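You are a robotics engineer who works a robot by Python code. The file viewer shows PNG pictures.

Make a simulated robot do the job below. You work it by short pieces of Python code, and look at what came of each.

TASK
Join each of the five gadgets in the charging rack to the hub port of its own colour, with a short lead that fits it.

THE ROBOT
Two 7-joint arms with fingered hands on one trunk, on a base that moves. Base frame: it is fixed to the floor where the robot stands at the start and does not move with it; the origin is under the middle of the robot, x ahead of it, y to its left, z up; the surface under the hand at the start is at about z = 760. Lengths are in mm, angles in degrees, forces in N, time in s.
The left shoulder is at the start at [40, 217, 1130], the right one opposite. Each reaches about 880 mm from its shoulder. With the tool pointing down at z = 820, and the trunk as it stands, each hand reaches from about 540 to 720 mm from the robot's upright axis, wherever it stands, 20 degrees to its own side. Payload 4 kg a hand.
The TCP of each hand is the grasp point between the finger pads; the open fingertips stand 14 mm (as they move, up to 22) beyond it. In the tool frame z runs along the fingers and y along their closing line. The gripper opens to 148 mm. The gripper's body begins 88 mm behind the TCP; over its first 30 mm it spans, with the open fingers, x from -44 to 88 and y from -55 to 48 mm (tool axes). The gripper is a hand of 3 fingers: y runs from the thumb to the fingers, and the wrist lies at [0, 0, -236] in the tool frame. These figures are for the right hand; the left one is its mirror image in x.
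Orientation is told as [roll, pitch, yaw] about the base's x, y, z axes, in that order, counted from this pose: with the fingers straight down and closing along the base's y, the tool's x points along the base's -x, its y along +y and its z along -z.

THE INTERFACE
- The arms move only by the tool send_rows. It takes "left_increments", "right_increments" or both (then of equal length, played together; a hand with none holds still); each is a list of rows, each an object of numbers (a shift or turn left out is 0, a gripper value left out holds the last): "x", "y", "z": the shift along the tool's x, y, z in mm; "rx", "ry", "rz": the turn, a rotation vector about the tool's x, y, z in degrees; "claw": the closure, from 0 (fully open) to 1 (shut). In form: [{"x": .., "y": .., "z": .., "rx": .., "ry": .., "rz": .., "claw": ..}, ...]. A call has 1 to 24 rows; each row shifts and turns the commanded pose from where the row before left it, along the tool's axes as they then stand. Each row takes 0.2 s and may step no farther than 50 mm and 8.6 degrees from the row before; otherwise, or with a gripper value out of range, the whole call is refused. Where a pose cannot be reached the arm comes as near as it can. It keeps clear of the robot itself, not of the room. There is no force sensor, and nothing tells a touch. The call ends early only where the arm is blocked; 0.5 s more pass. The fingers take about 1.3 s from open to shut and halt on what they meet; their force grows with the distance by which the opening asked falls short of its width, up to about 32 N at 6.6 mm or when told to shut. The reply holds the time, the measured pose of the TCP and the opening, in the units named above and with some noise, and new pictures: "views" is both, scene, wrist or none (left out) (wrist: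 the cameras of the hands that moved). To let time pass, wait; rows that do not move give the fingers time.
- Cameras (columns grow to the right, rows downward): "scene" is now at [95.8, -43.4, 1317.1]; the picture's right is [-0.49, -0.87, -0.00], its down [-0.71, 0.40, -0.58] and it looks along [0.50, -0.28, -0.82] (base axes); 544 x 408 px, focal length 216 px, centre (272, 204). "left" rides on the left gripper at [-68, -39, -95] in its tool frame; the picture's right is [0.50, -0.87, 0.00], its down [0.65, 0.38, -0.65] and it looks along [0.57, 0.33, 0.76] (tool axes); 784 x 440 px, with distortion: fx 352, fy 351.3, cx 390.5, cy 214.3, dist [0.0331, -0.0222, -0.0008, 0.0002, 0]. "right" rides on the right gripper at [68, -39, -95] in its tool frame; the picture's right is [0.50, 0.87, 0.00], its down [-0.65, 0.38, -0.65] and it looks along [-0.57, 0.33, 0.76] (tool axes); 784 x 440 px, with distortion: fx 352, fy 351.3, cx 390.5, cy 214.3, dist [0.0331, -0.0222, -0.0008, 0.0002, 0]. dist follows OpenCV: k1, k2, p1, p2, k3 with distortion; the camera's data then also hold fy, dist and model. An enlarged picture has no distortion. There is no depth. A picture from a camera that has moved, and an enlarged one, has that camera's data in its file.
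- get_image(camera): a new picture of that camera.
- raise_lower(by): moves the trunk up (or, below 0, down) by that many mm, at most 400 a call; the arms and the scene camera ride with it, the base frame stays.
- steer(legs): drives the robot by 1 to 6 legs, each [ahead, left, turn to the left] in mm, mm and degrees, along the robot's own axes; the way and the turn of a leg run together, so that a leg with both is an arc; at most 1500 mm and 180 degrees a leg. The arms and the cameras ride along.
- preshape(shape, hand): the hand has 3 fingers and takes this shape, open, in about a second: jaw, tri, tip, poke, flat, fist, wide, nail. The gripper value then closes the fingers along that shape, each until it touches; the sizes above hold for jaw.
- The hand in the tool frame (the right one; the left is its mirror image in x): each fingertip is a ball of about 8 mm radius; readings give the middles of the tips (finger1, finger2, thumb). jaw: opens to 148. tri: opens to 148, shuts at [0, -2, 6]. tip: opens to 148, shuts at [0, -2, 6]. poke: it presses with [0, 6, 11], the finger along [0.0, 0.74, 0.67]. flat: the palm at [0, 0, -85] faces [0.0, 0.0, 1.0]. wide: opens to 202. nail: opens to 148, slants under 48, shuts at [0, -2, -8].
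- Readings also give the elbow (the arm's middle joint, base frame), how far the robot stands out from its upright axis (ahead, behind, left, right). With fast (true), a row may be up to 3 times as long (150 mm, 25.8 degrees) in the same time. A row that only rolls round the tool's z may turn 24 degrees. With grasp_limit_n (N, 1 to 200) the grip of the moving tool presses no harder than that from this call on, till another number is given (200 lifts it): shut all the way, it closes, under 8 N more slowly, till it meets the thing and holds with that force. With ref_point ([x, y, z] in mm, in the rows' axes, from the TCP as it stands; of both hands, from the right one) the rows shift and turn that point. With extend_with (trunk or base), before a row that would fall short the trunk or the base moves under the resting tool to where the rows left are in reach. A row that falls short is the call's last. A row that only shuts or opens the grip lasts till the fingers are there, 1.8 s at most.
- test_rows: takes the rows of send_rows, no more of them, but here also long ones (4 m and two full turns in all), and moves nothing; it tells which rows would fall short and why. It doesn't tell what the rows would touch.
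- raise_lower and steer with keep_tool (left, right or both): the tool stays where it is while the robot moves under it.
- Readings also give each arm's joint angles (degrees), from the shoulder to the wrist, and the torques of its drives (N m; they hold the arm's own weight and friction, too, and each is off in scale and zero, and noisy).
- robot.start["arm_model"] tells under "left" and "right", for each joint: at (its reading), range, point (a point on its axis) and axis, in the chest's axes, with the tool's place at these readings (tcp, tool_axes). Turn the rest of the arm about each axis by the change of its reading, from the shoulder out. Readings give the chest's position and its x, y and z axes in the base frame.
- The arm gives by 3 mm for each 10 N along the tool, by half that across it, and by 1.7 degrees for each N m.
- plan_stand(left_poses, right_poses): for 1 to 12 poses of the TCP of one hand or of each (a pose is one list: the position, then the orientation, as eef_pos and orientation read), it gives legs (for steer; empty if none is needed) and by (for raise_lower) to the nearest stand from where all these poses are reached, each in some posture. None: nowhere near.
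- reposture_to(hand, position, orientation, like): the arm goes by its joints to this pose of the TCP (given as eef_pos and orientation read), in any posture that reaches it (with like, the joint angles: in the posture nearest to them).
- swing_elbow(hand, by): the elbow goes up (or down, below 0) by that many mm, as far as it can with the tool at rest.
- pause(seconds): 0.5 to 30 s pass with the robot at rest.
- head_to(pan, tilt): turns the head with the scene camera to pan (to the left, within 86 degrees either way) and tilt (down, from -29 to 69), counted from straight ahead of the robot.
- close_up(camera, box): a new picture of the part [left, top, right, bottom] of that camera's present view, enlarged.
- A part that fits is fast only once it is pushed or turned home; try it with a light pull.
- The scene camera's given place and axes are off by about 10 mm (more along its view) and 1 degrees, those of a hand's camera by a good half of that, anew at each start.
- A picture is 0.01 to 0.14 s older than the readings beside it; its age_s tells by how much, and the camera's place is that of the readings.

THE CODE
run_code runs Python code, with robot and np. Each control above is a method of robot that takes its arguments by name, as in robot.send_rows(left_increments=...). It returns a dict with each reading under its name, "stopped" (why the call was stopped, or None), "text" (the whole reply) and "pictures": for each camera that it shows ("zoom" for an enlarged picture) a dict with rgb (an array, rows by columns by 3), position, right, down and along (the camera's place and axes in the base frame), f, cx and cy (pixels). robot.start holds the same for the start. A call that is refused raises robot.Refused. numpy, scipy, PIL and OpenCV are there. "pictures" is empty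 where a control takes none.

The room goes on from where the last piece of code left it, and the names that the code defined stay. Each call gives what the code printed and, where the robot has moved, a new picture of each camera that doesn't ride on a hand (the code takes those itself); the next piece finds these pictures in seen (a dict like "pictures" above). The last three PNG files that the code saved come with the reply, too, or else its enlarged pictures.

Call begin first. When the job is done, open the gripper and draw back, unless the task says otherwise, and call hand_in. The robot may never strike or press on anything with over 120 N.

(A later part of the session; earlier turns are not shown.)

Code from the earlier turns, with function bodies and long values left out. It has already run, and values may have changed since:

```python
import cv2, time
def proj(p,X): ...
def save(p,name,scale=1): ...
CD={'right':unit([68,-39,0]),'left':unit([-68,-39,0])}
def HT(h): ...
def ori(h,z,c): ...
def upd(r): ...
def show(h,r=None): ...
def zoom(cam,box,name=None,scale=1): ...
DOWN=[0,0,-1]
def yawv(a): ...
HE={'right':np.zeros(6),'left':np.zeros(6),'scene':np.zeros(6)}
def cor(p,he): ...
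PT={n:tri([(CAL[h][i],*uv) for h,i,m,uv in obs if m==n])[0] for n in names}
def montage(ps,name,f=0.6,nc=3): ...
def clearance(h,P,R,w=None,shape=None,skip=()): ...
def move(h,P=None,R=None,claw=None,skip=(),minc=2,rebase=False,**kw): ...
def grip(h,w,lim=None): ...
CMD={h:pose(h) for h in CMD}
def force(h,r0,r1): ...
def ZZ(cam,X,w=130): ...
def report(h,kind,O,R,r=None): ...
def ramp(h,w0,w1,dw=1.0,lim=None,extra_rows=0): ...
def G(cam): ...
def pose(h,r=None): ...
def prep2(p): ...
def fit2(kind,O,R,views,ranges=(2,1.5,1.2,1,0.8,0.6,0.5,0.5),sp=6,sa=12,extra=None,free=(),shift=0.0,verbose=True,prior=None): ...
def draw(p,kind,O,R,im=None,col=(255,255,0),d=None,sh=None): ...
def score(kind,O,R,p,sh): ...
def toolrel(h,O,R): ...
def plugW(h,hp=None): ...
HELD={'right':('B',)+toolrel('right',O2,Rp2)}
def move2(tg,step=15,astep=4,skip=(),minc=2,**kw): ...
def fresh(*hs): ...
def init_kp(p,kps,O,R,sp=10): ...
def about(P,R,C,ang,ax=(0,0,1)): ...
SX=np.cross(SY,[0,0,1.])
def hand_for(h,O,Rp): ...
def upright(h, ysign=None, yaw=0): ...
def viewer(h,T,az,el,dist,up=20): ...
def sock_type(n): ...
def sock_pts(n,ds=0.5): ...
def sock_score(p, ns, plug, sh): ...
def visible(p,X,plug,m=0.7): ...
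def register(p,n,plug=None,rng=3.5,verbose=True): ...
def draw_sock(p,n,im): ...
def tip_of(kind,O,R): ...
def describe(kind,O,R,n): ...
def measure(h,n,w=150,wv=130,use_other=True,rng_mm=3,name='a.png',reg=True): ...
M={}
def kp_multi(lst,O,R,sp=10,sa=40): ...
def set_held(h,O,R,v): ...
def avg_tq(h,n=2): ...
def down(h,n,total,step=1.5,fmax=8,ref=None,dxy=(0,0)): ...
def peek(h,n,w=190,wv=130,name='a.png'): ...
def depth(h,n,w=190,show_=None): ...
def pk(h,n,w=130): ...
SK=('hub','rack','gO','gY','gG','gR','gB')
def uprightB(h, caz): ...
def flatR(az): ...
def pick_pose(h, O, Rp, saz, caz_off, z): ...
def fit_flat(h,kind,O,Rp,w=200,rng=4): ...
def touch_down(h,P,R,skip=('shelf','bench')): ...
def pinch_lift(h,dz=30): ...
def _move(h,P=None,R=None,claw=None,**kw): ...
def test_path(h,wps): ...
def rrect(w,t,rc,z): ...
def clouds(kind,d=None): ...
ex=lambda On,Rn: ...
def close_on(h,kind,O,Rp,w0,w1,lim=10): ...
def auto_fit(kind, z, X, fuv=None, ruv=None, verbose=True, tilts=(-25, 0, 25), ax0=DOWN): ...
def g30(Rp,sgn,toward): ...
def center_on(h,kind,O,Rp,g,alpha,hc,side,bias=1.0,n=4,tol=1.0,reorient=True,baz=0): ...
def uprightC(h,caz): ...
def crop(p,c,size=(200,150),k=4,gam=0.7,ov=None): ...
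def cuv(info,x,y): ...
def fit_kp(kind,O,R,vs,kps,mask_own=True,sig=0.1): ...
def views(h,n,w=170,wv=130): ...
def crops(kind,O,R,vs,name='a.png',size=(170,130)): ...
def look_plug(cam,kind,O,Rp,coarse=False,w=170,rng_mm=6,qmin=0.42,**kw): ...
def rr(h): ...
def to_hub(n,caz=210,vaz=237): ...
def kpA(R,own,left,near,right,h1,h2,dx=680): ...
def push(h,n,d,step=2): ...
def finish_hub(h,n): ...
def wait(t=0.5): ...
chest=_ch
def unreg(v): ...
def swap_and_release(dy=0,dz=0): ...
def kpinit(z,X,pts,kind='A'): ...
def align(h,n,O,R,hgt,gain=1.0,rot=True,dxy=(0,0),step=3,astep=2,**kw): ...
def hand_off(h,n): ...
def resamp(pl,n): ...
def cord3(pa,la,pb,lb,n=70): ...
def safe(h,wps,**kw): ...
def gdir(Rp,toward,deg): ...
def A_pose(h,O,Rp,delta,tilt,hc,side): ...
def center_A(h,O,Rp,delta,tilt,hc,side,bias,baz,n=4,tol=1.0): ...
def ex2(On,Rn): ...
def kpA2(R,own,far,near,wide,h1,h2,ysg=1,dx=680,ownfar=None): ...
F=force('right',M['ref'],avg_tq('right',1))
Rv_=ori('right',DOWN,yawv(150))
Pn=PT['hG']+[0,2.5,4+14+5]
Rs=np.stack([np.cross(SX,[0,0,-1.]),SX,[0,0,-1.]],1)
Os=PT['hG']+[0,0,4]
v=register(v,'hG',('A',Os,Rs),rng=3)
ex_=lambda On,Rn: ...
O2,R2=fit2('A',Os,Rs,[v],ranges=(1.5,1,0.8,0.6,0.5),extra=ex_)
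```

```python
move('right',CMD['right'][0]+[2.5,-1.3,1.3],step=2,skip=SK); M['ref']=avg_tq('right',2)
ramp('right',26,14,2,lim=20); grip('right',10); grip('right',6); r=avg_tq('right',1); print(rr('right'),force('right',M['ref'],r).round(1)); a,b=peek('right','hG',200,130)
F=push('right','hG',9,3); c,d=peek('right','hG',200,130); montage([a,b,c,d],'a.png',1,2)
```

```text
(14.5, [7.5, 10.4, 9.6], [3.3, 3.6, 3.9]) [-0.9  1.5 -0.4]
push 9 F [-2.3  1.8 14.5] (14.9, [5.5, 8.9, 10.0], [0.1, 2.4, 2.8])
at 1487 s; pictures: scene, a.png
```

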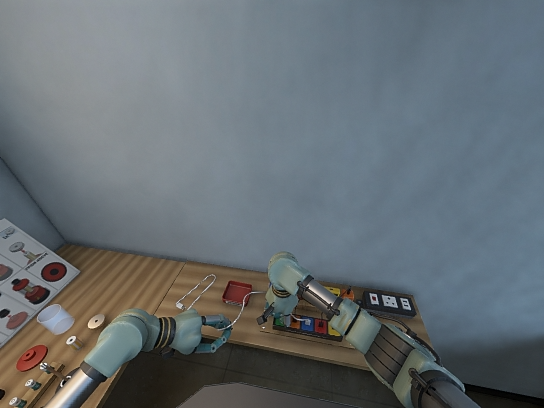

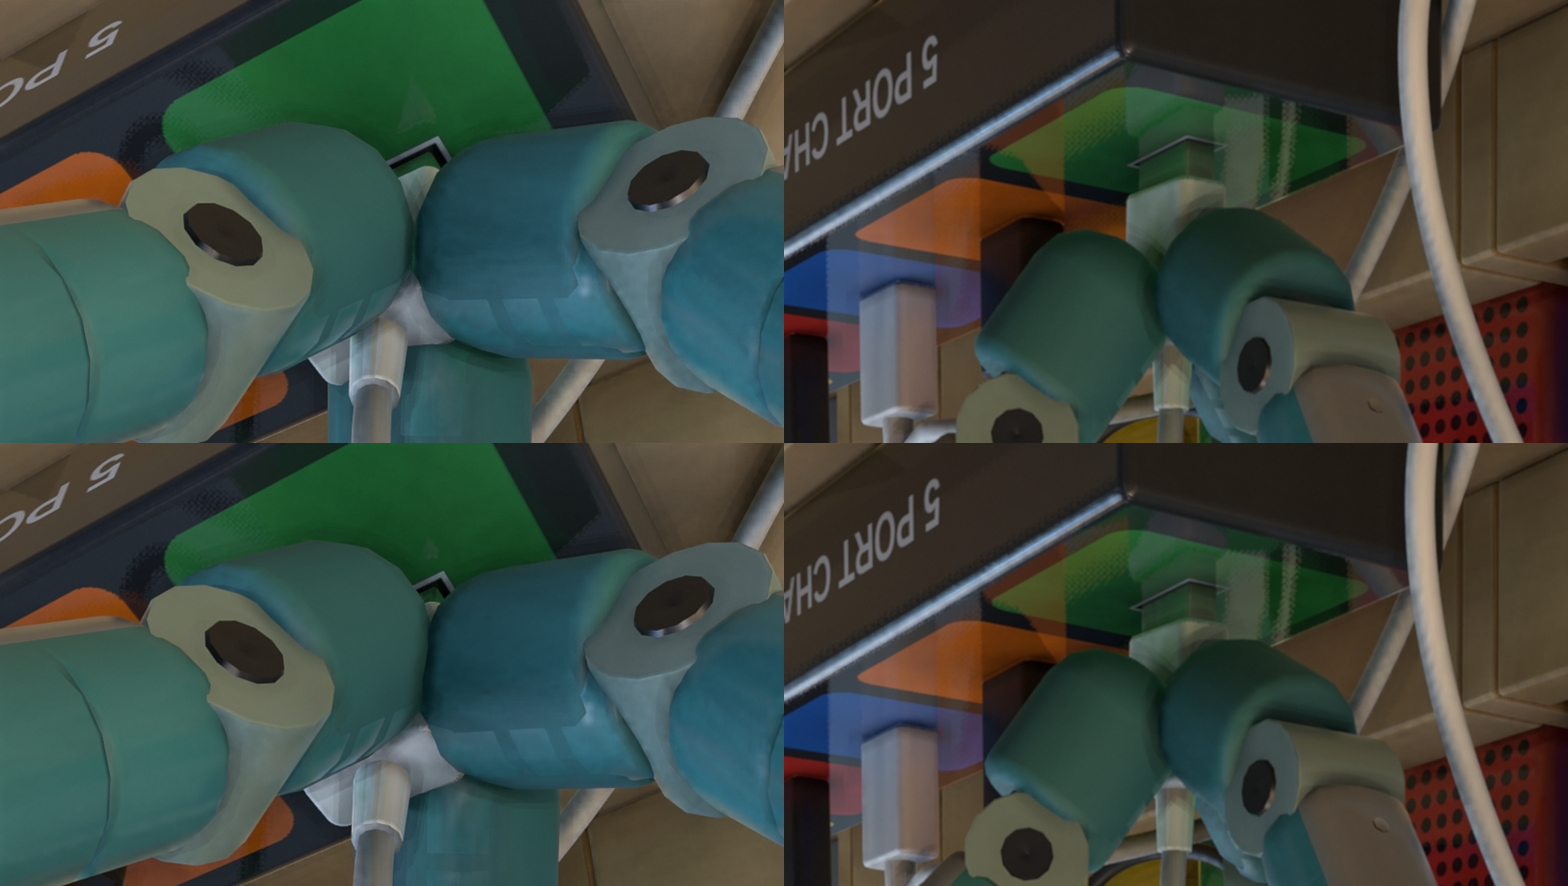

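```python
move('right',CMD['right'][0]+[-0.4,0.3,-6.5],step=3.3,skip=SK); F=force('right',M['ref'],avg_tq('right',1)); print(F.round(1),rr('right')); a,b=peek('right','hG',200,130)
```

```text
[-2.2  3.4 13.8] (15.5, [4.2, 9.4, 10.0], [0.5, 2.3, 2.8])
at 1489 s; pictures: scene, a.png
```

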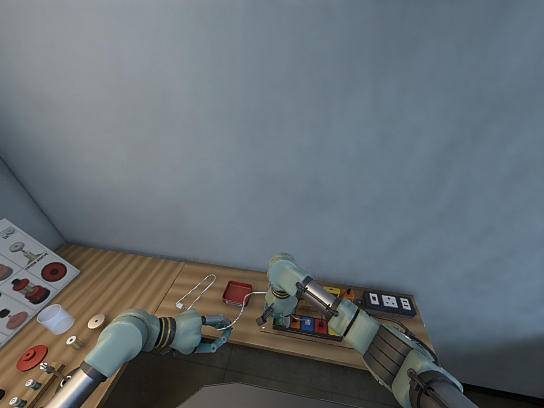

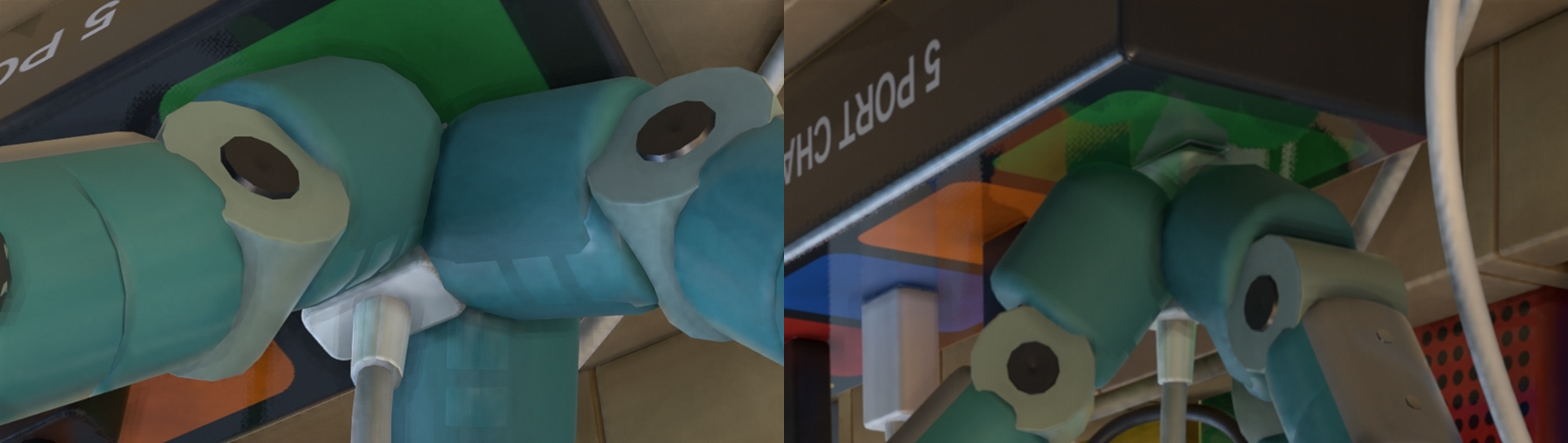

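```python
move('right',CMD['right'][0]+[-0.2,0.4,-3],step=3.2,skip=SK); F=force('right',M['ref'],avg_tq('right',1)); print(F.round(1),rr('right')); a,b=peek('right','hG',200,130)
```

```text
[-3.4  3.7 18. ] (15.6, [4.2, 9.0, 10.0], [0.5, 1.6, 2.8])
at 1490 s; pictures: scene, a.png
```

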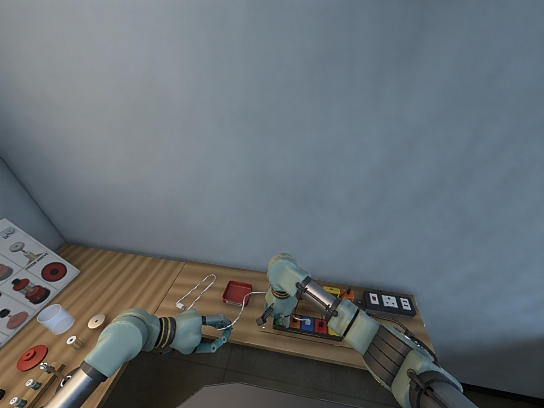

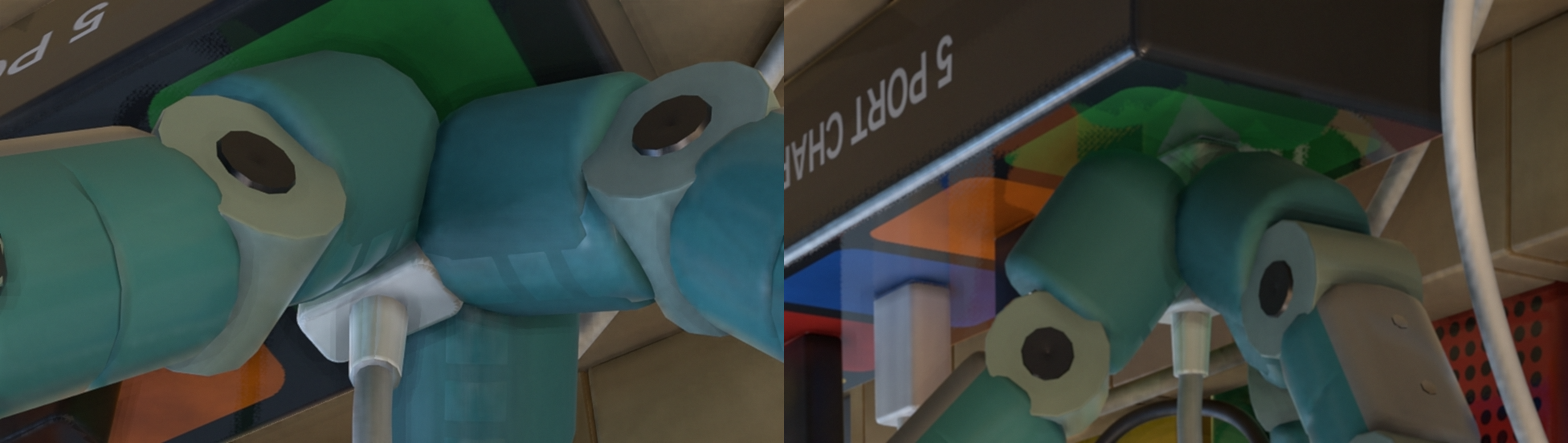

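```python
move('right',CMD['right'][0]+[0.6,-0.3,F[2]/2.1-1.5],step=4,skip=SK)
for i in range(4):
    move('right',CMD['right'][0]+[0,0,1.5],skip=SK); F=force('right',M['ref'],avg_tq('right',1)); print('pull',F.round(1),rr('right'))
    if F[2]<-2.5: break
move('right',CMD['right'][0]+[0,0,-1.5],skip=SK); ramp('right',6,26,2.5); wait(0.4); a,b=peek('right','hG',200,130)
move('right',CMD['right'][0]+[0,0,22],step=6,skip=SK); ramp('right',26,38,3); c,d=peek('right','hG',260,130); montage([a,b,c,d],'a.png',1,2); print(rr('left'))
```

```text
pull [-0.   6.1  2.5] (14.9, [4.2, 9.0, 10.0], [0.5, 1.6, 2.8])
pull [0.8 6.6 0. ] (14.4, [4.2, 9.0, 10.0], [0.5, 1.6, 2.8])
pull [ 0.2  5.5 -2.1] (14.3, [4.2, 9.0, 10.0], [0.5, 1.6, 2.8])
pull [ 0.5  5.7 -3.8] (12.2, [5.0, 8.5, 9.8], [0.9, 3.0, 5.0])
(6.5, [8.7, 5.3, 8.7], [4.2, 3.4, 5.6])
at 1500 s; pictures: scene, a.png
```

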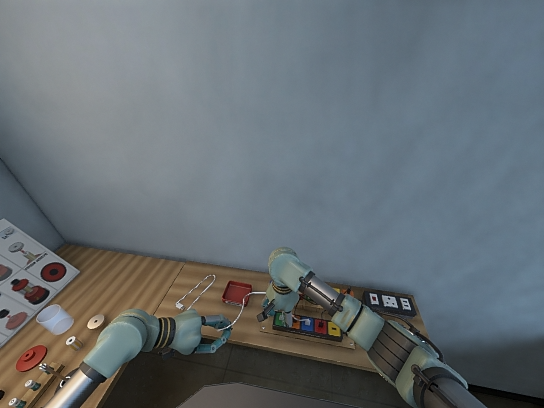

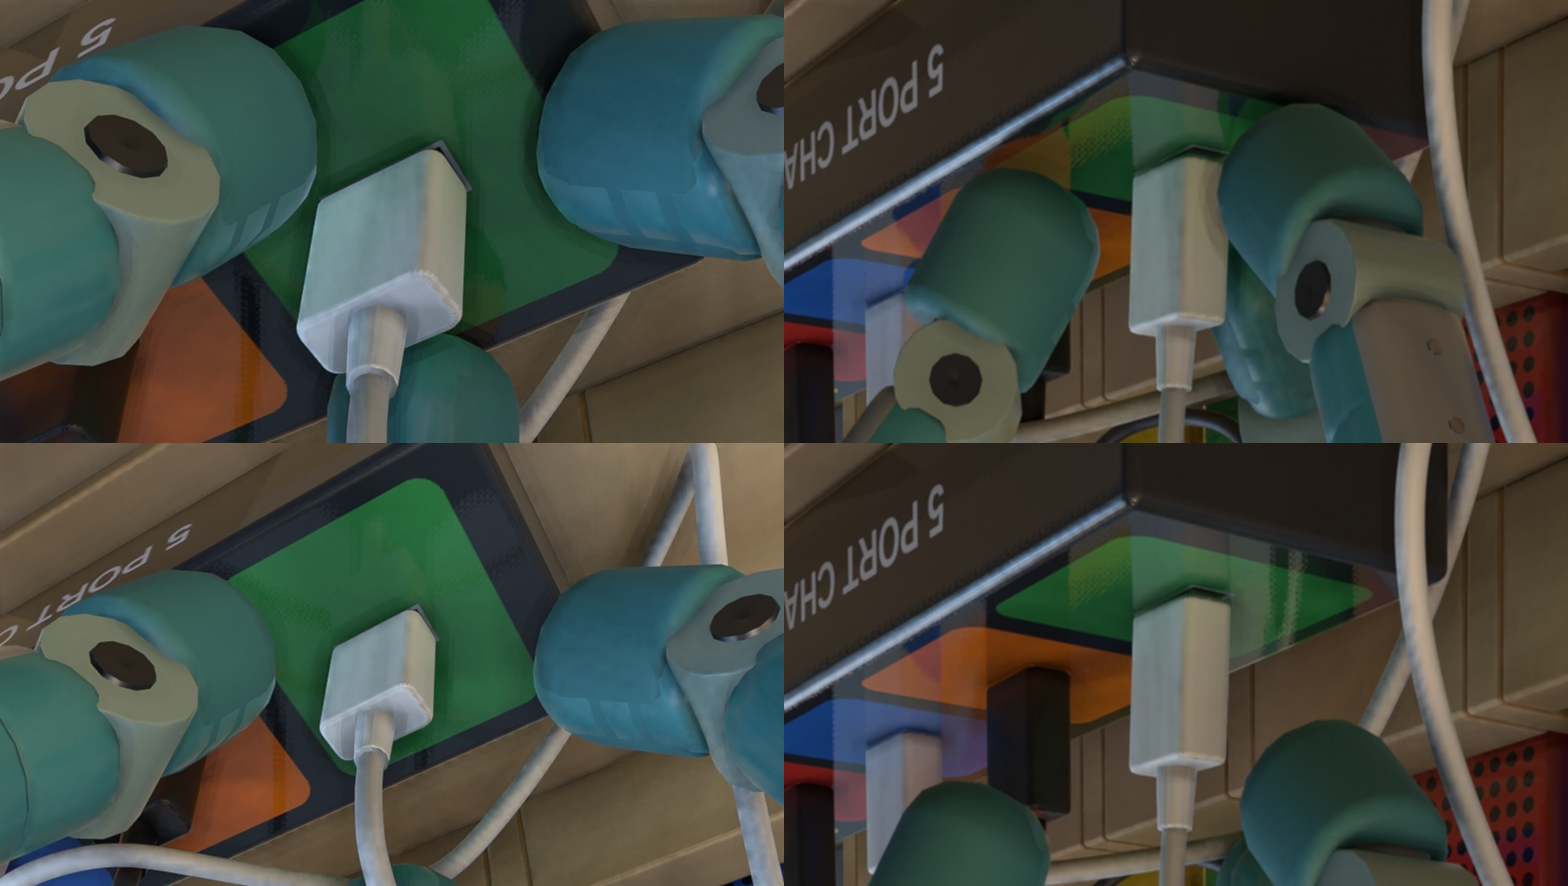

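```python
ims=[ZZ('left',PT[n]+[0,0,5],70) for n in ('hG','hO','hB')]+[ZZ('right',PT['hG']+[0,0,5],100)]
montage([(np.clip(i['rgb']/np.percentile(i['rgb'],99.5),0,1)**0.7*255).astype(np.uint8) for i in ims],'a.png',1,2)
```

```text
at 1500 s; pictures: a.png
```

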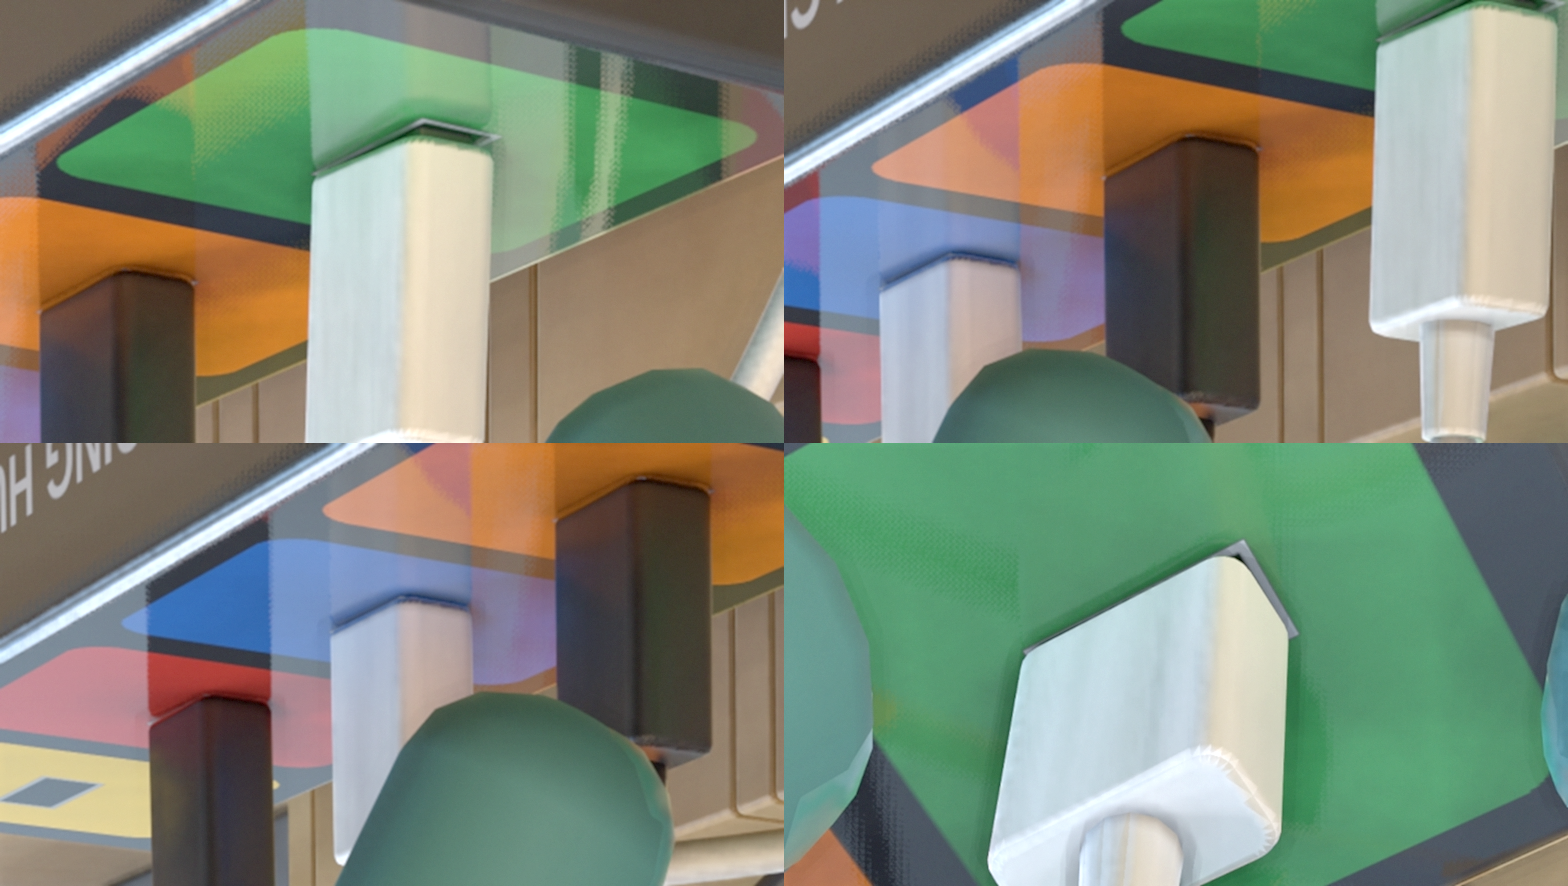

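```python
Os=PT['hG']+[0,0,1]; v=ZZ('right',PT['hG']+[0,0,14],200)
O2,R2=fit2('A',Os,Rs,[v],ranges=(1.5,1,0.8,0.6,0.5),extra=lambda On,Rn:np.r_[(On[2]-PT['hG'][2]-1)/0.5,Rn[:2,2]/0.03]); loc=report('right','A',O2,R2); print(O2-PT['hG'])
rear=O2-R2[:,2]*21; Pm,Rm=pose('right'); d=rear+[0,0,11]-(Pm+Rm[:,2]*6); print(d)
move('right',CMD['right'][0]+d,step=3,skip=SK); ramp('right',38,8,3,lim=15); grip('right',4); wait(0.4); print(rr('right'))
M['ref']=avg_tq('right',2); a,b=peek('right','hG',200,130)
```

```text
fit [(45, 146)] O [463.4   48.55 798.88] axis [-0.   -0.07 -1.  ] x [ 0.04  1.   -0.07]
tips in plug frame [[26.4, -0.0, -33.2], [-11.1, 25.4, -31.1], [-14.1, -21.6, -31.2]] mean [  0.4   1.3 -31.8] | tilt 4.1 o [-0.2 -2.6 37.7] ax [-0.03 -0.06  1.  ] x [0.46 0.88 0.07]
[-0.22 -1.32  1.02]
[-1.02 -0.86  0.23]
(8.2, [3.0, 6.9, 9.3], [2.7, 2.9, 4.3])
at 1507 s; pictures: scene, a.png
```

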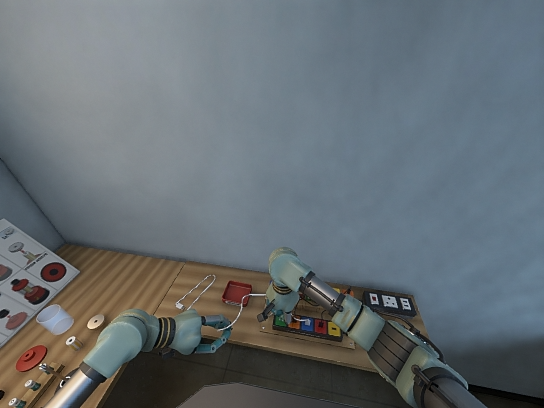

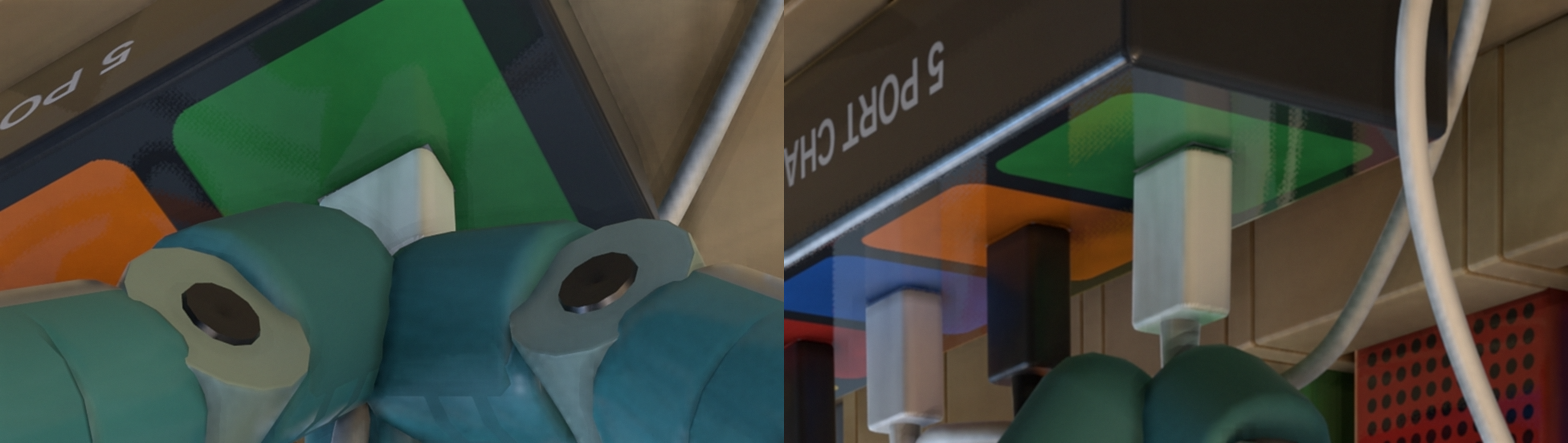

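```python
def br(i): return (np.clip(i['rgb']/np.percentile(i['rgb'],99.5),0,1)**0.7*255).astype(np.uint8)
a=ZZ('left',PT['hG']+[0,0,10],90)
grip('right',12,15); move('right',CMD['right'][0]+[0.3,0,-4],step=2,skip=SK); grip('right',5); wait(0.3); print(rr('right')); M['ref']=avg_tq('right',1)
for i in range(5):
    F=push('right','hG',2)
    if F[2]>11: break
b=ZZ('left',PT['hG']+[0,0,10],90); montage([br(a),br(b)],'a.png',1,2)
```

```text
(5.9, [5.7, 8.2, 9.8], [2.3, 5.1, 5.2])
push 2 F [-0.1 -0.3  3. ] (3.9, [8.7, 9.9, 10.3], [4.8, 5.1, 5.6])
push 2 F [-0.   0.1  1.7] (3.7, [8.7, 9.9, 10.3], [4.8, 5.1, 5.6])
push 2 F [-0.4 -0.2  4.3] (3.8, [8.8, 9.9, 10.3], [5.3, 5.1, 5.6])
push 2 F [0.2 0.6 7.8] (3.9, [8.8, 9.9, 10.3], [5.3, 5.1, 5.6])
push 2 F [ 0.1  0.6 10.2] (4.1, [8.8, 9.9, 10.3], [5.3, 5.1, 5.6])
at 1517 s; pictures: scene, a.png
```

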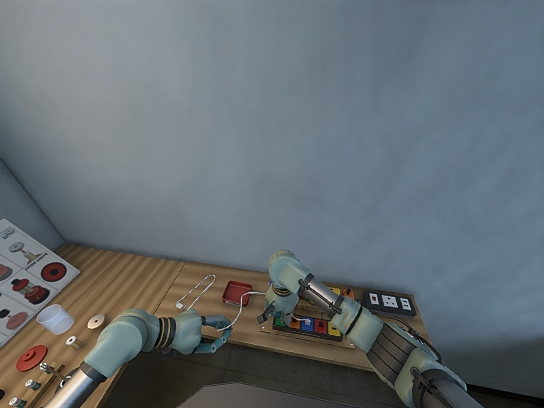

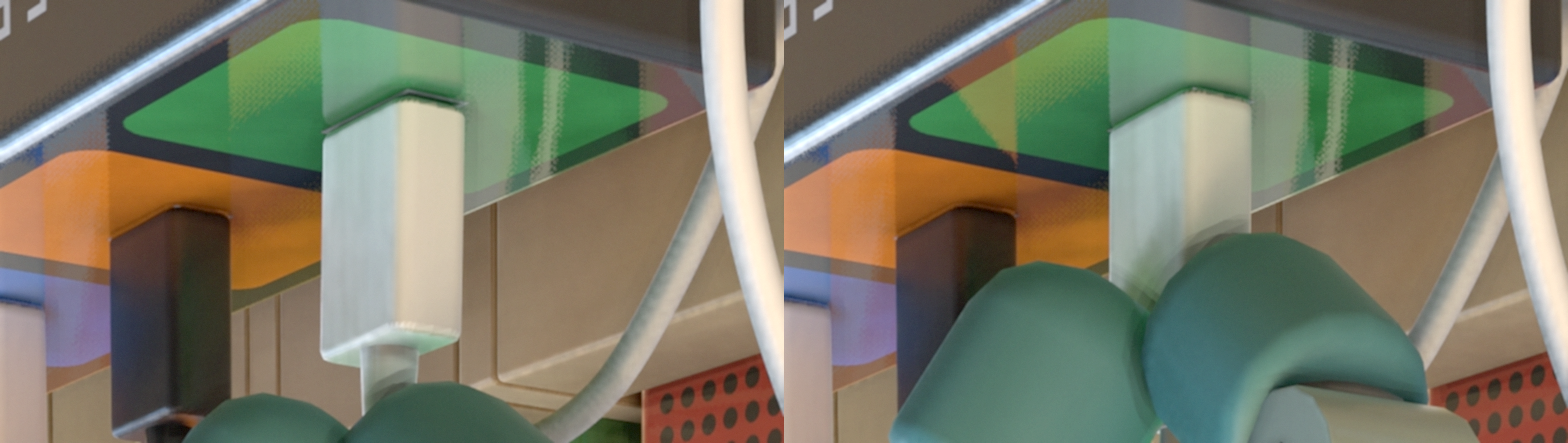

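```python
F=push('right','hG',3); move('right',CMD['right'][0]+[0,0,9],step=3,skip=SK); ramp('right',5,30,3); move('right',CMD['right'][0]+[0,0,8],step=4,skip=SK); wait(1)
a=ZZ('left',PT['hG']+[0,0,5],70); b=ZZ('right',PT['hG']+[0,0,5],100); montage([br(a),br(b)],'a.png',1,2)
```

```text
push 3 F [-0.6 -0.1 14. ] (4.4, [8.8, 10.3, 10.3], [5.3, 6.1, 5.6])
at 1523 s; pictures: scene, a.png
```

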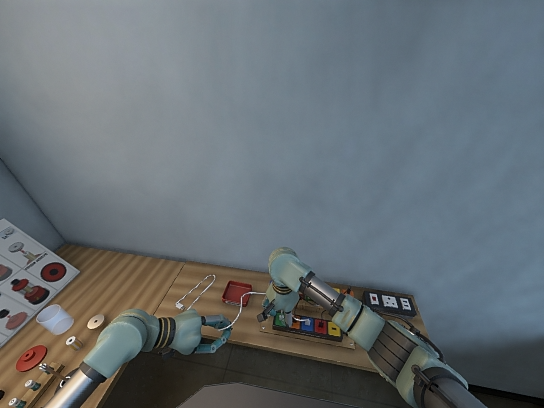

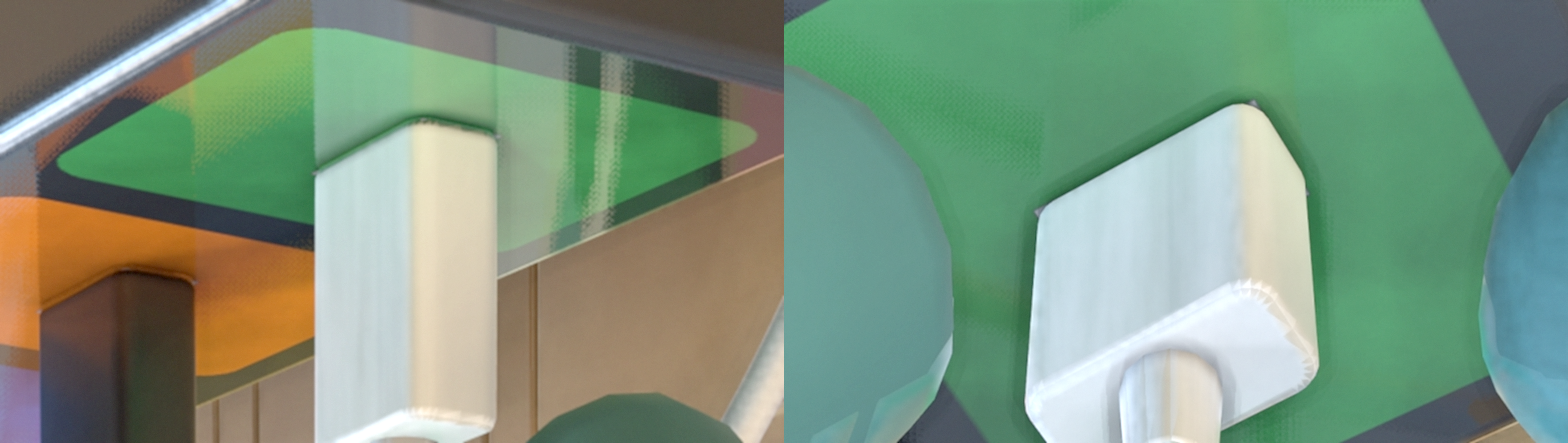

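```python
ramp('right',30,42,4); move('right',CMD['right'][0]+[0,0,45],step=8,skip=SK); a=G('right'); move('right',CMD['right'][0]+[0,0,70],step=10,skip=SK); b=G('right')
montage([a,b,G('left'),zoom('scene',[180,230,400,395])],'a.png',1,2); show('right')
```

```text
right P [461.7  52.1 952.9] z [ 0.  0. -1.] c [-0.87  0.5  -0.  ] w 42.7 q [  57    2  -65   87  106 -138   94] stop None
at 1528 s; pictures: scene, a.png
```

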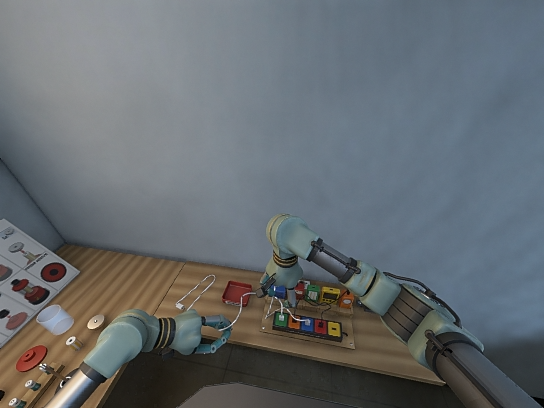

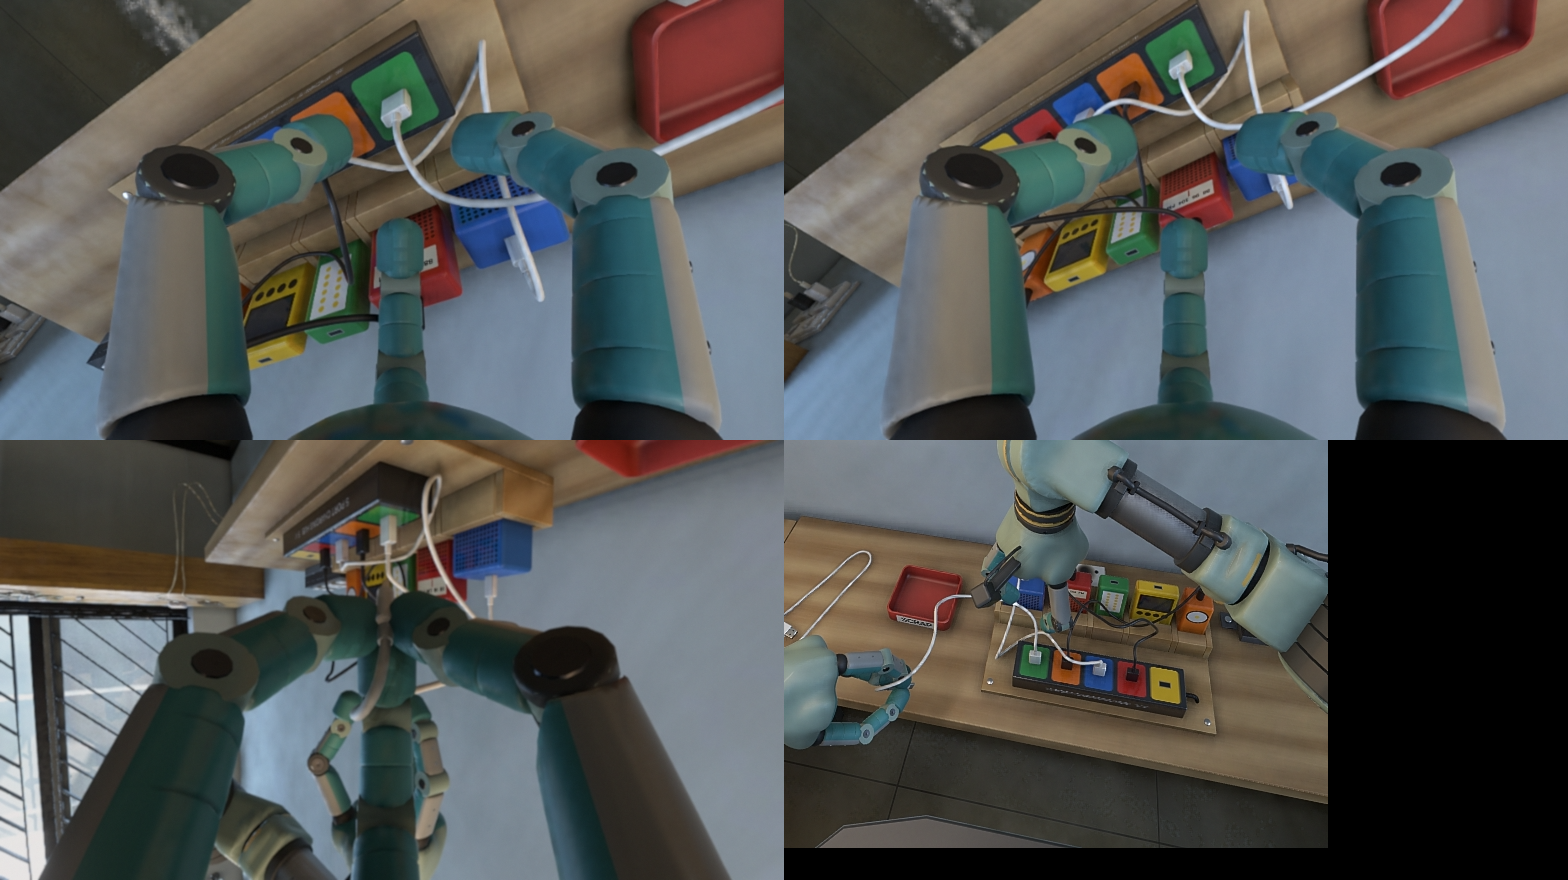

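```python
fresh(); Pv,Rv=viewer('right',PT['gG'],228,16,290,up=10); print(Pv)
r=safe('right',[([455,20,1040],CMD['right'][1]),(Pv+[-10,-20,110],Rv)],claw=0.25,step=16,astep=5); show('right')
r=upd(robot.raise_lower(by=-60,keep_tool='both')); print(r['stopped'],chest()[0]); fresh()
HELD['left']=('C',HELD['left'][1]-HT('left')@np.array([1.8,0,-1.5]),HELD['left'][2])
Pg,Rg=hand_for('left',PT['gG']+[0,0,35],uprightC('left',90)); print(Pg,Rg[:,2],Rg@CD['left'],{k:round(v) for k,v in clearance('left',Pg-[0,0,35],Rg,skip=('other',)).items() if v<60})
Rm=ori('left',[0.15,-0.3,-0.94],yawv(110))
r=safe('left',[([400,140,1000],Rm),([480,30,1040],Rg),([540,-35,1000],Rg)],step=10,astep=3); print(rr('left'))
montage([G('left'),G('right'),zoom('scene',[200,230,420,395])],'a.png',1,2)
```

```text
[ 448.31 -161.83  930.44]
right P [ 440.  -183.1 1039.1] z [ 0.46  0.51 -0.73] c [-0.49 -0.54 -0.68] w 108.6 q [  18   38  -10  134   94 -108  -28] stop None
None [  -0.11    2.74 1247.9 ]
[552.4  -48.76 921.44] [-0.03 -0.05 -1.  ] [ 0.07  1.   -0.05] {'wall': 43, 'gR': 26, 'gG': 5, 'gY': 10}
(6.5, [8.7, 5.3, 8.7], [4.2, 3.4, 5.6])
at 1546 s; pictures: scene, a.png
```

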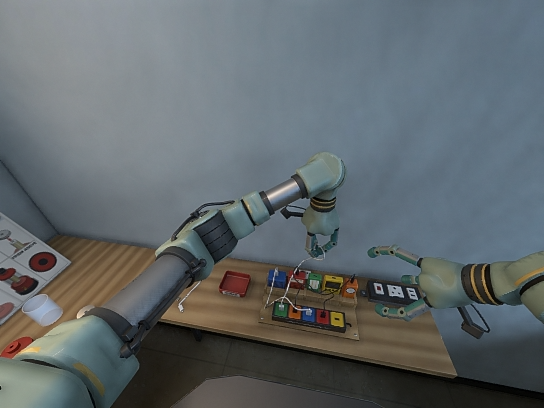

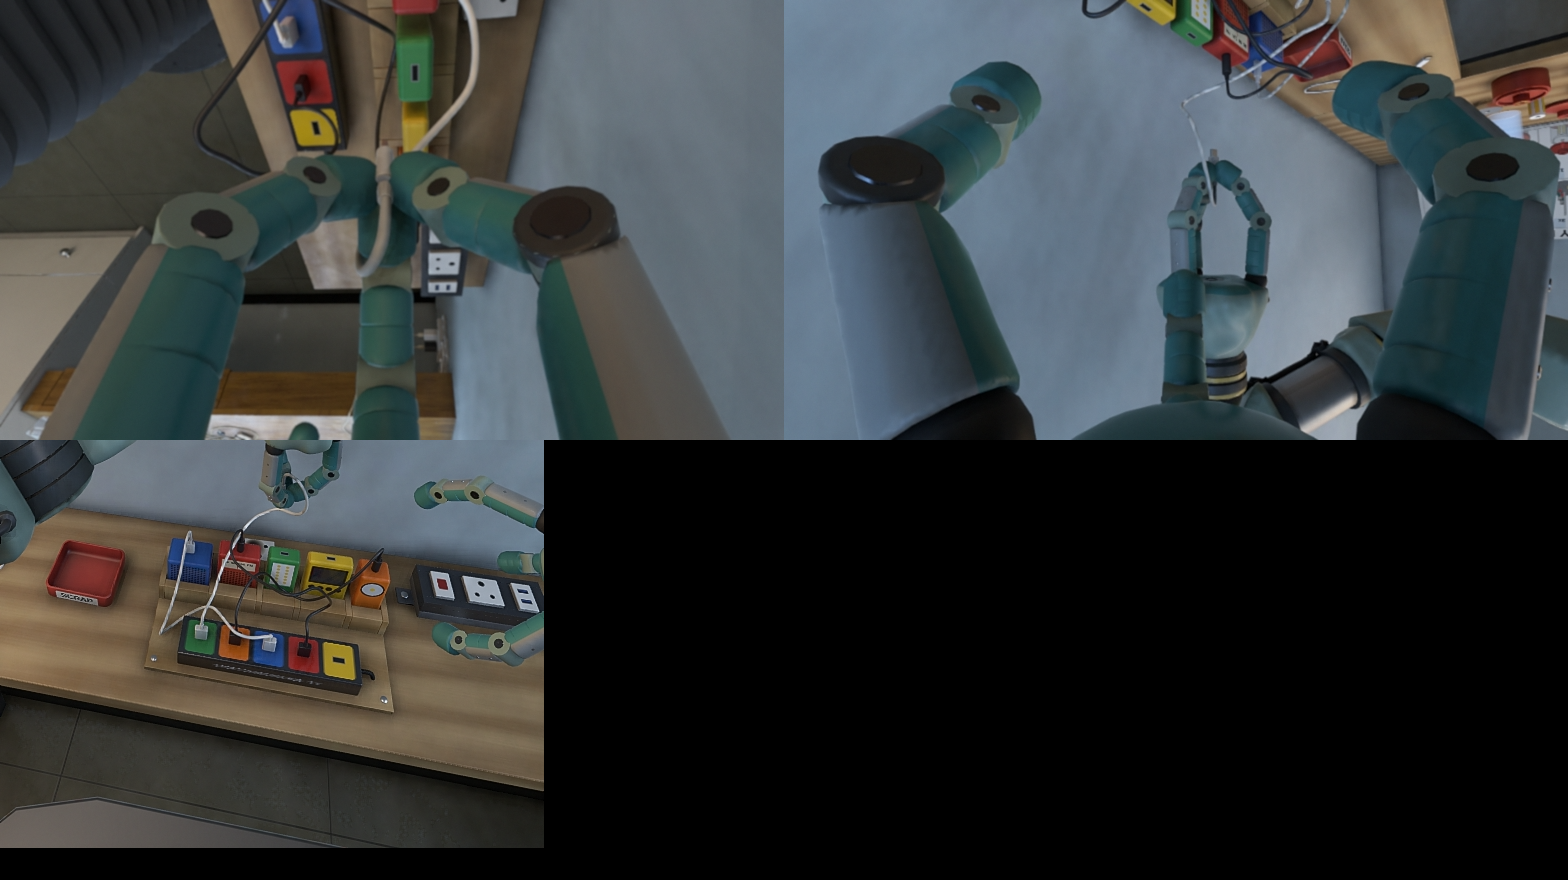

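```python
pL=G('left'); zR=ZZ('right',np.array([540,-20,930.]),300); zS=cor(zoom('scene',[260,235,370,317]),HE['scene']); montage([pL,zR,zS],'a.png',1,2)
```

```text
at 1546 s; pictures: a.png
```

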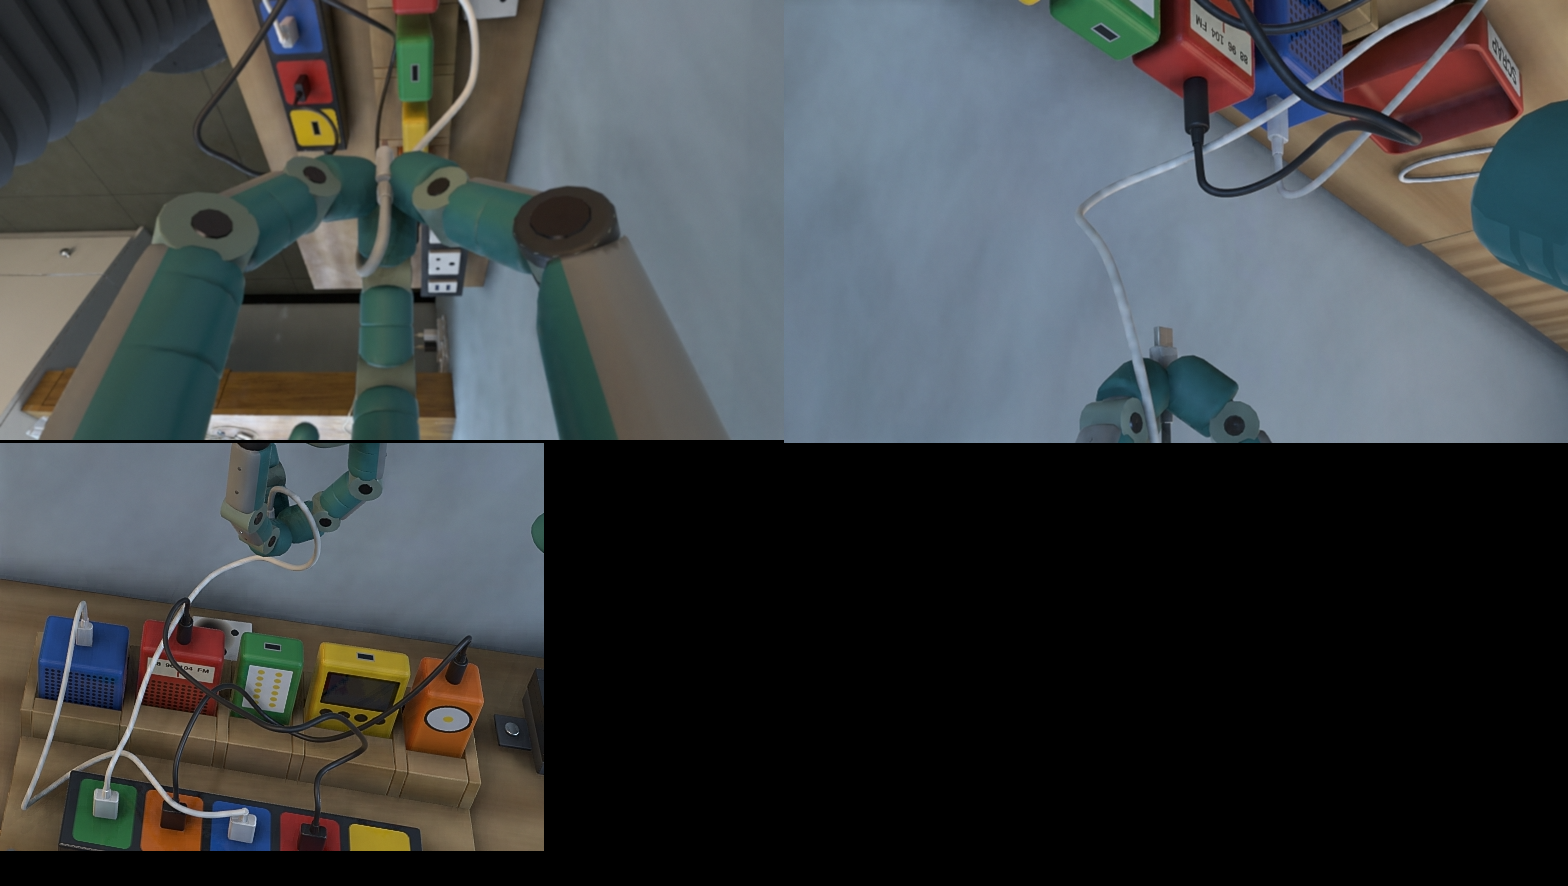

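```python
grn=cord3(zR,[(372,440),(360,380),(345,320),(328,270),(297,215),(320,192),(400,160),(470,122),(520,90),(580,50),(650,12)],zS,[(290,48),(308,68),(318,95),(312,120),(297,127),(262,115),(215,132),(185,165),(160,210),(140,255),(118,305)]); print(grn.round(0))
im=pL['rgb'].copy()
for X in grn: cv2.circle(im,tuple(proj(pL,np.array([X]))[0].astype(int)),3,(255,255,0),-1)
save(im,'a.png')
```

```text
mean gap 4.1
[[ 553.  -31. 1018.]
 [ 542.  -42. 1018.]
 [ 530.  -50. 1015.]
 [ 532.  -49. 1001.]
 [ 539.  -43.  988.]
 [ 548.  -34.  981.]
 [ 557.  -26.  972.]
 [ 564.  -20.  960.]
 [ 572.  -15.  947.]
 [ 579.  -11.  935.]
 [ 588.   -9.  922.]
 [ 597.   -7.  910.]
 [ 598.    1.  898.]
 [ 589.   10.  891.]
 [ 576.   18.  886.]
 [ 563.   24.  881.]
 [ 551.   30.  875.]
 [ 537.   34.  870.]
 [ 524.   39.  863.]
 [ 511.   44.  856.]
 [ 497.   48.  851.]
 [ 482.   47.  854.]]
at 1546 s; pictures: a.png
```

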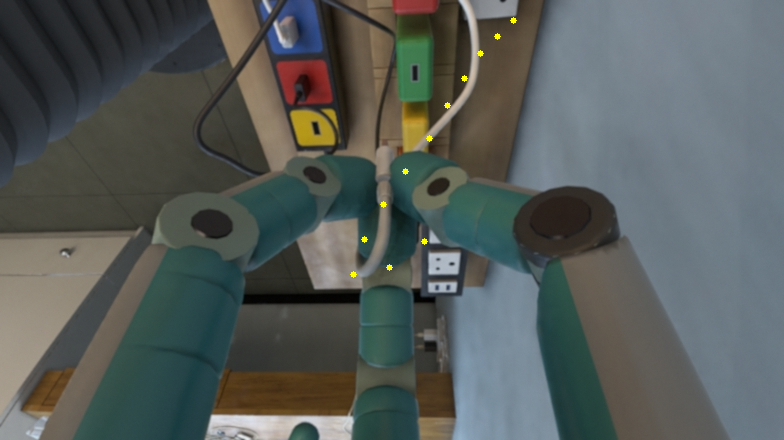

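```python
r=move('right',[430,-300,1040],step=18)
r=safe('left',[([470,-30,1050],Rg),([380,-60,1040],Rg),([315,-85,1010],Rg)],step=10,astep=3); print(rr('left')); a=zoom('scene',[200,230,420,395]); b=G('right')
montage([a,b,G('left')],'a.png',1,2)
```

```text
(6.4, [8.7, 5.3, 8.7], [4.2, 3.4, 5.6])
at 1555 s; pictures: scene, a.png
```

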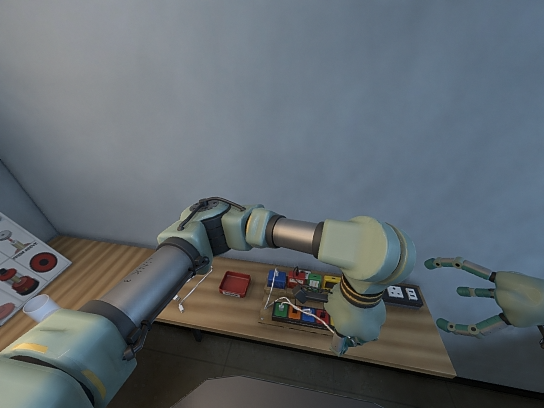

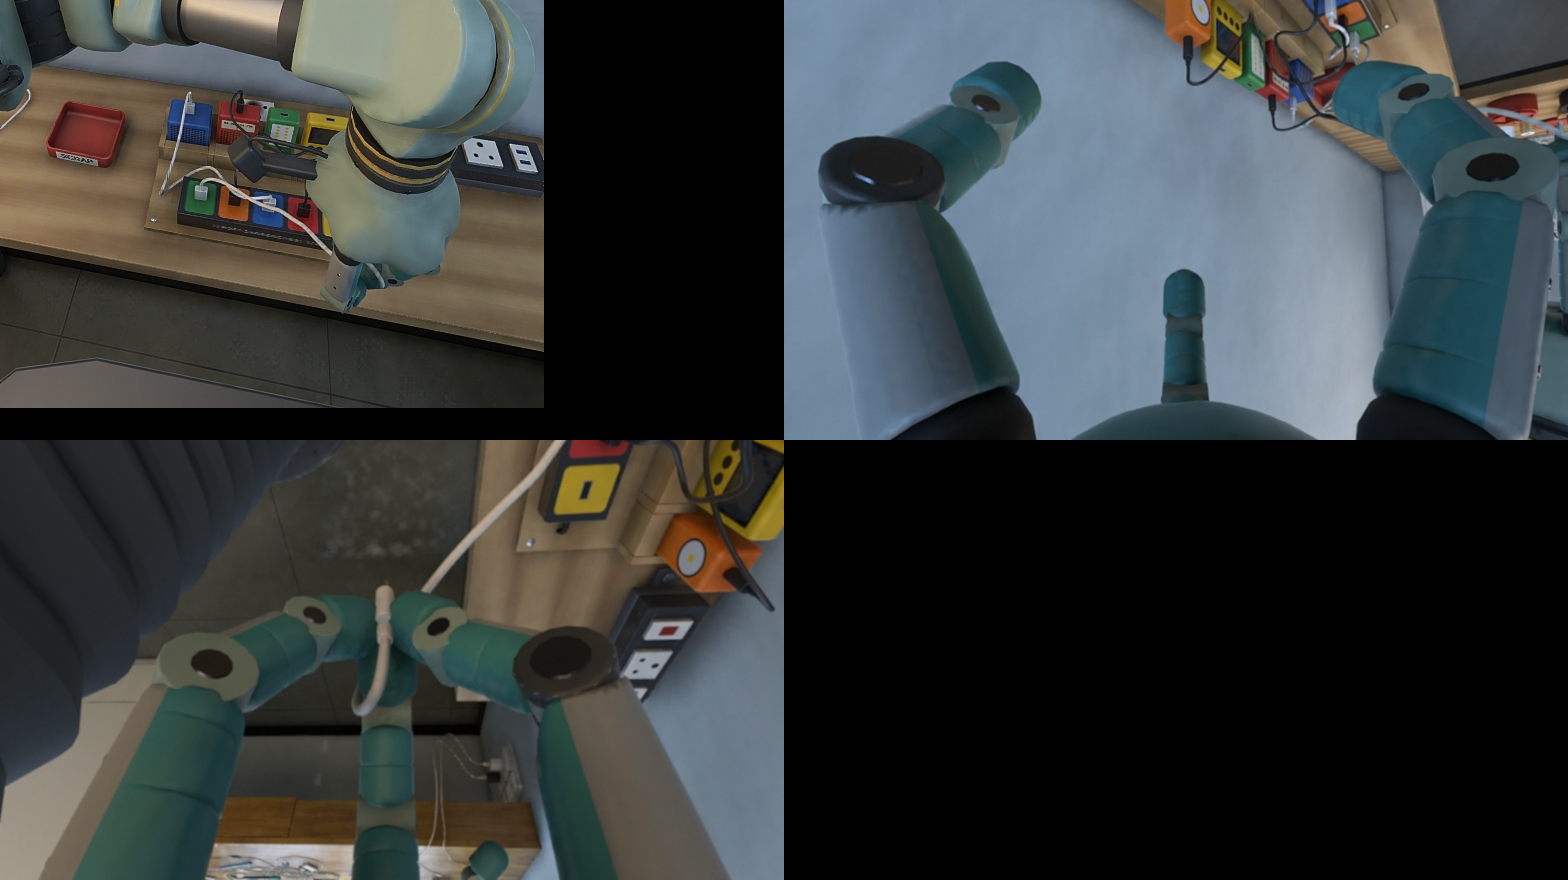

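```python
import inspect
fresh()
l=G('left'); r_=G('right'); s=G('scene')
from PIL import Image
Image.fromarray(br(l)).save('a.png'); Image.fromarray(br(r_)).save('b.png'); Image.fromarray(br(s)).resize((1088,816)).save('c.png')
print(pose('left')[0],pose('right')[0])
```

```text
[ 316.44  -84.41 1007.95] [ 430.55 -301.25 1040.88]
at 1555 s; pictures: a.png, b.png, c.png
```

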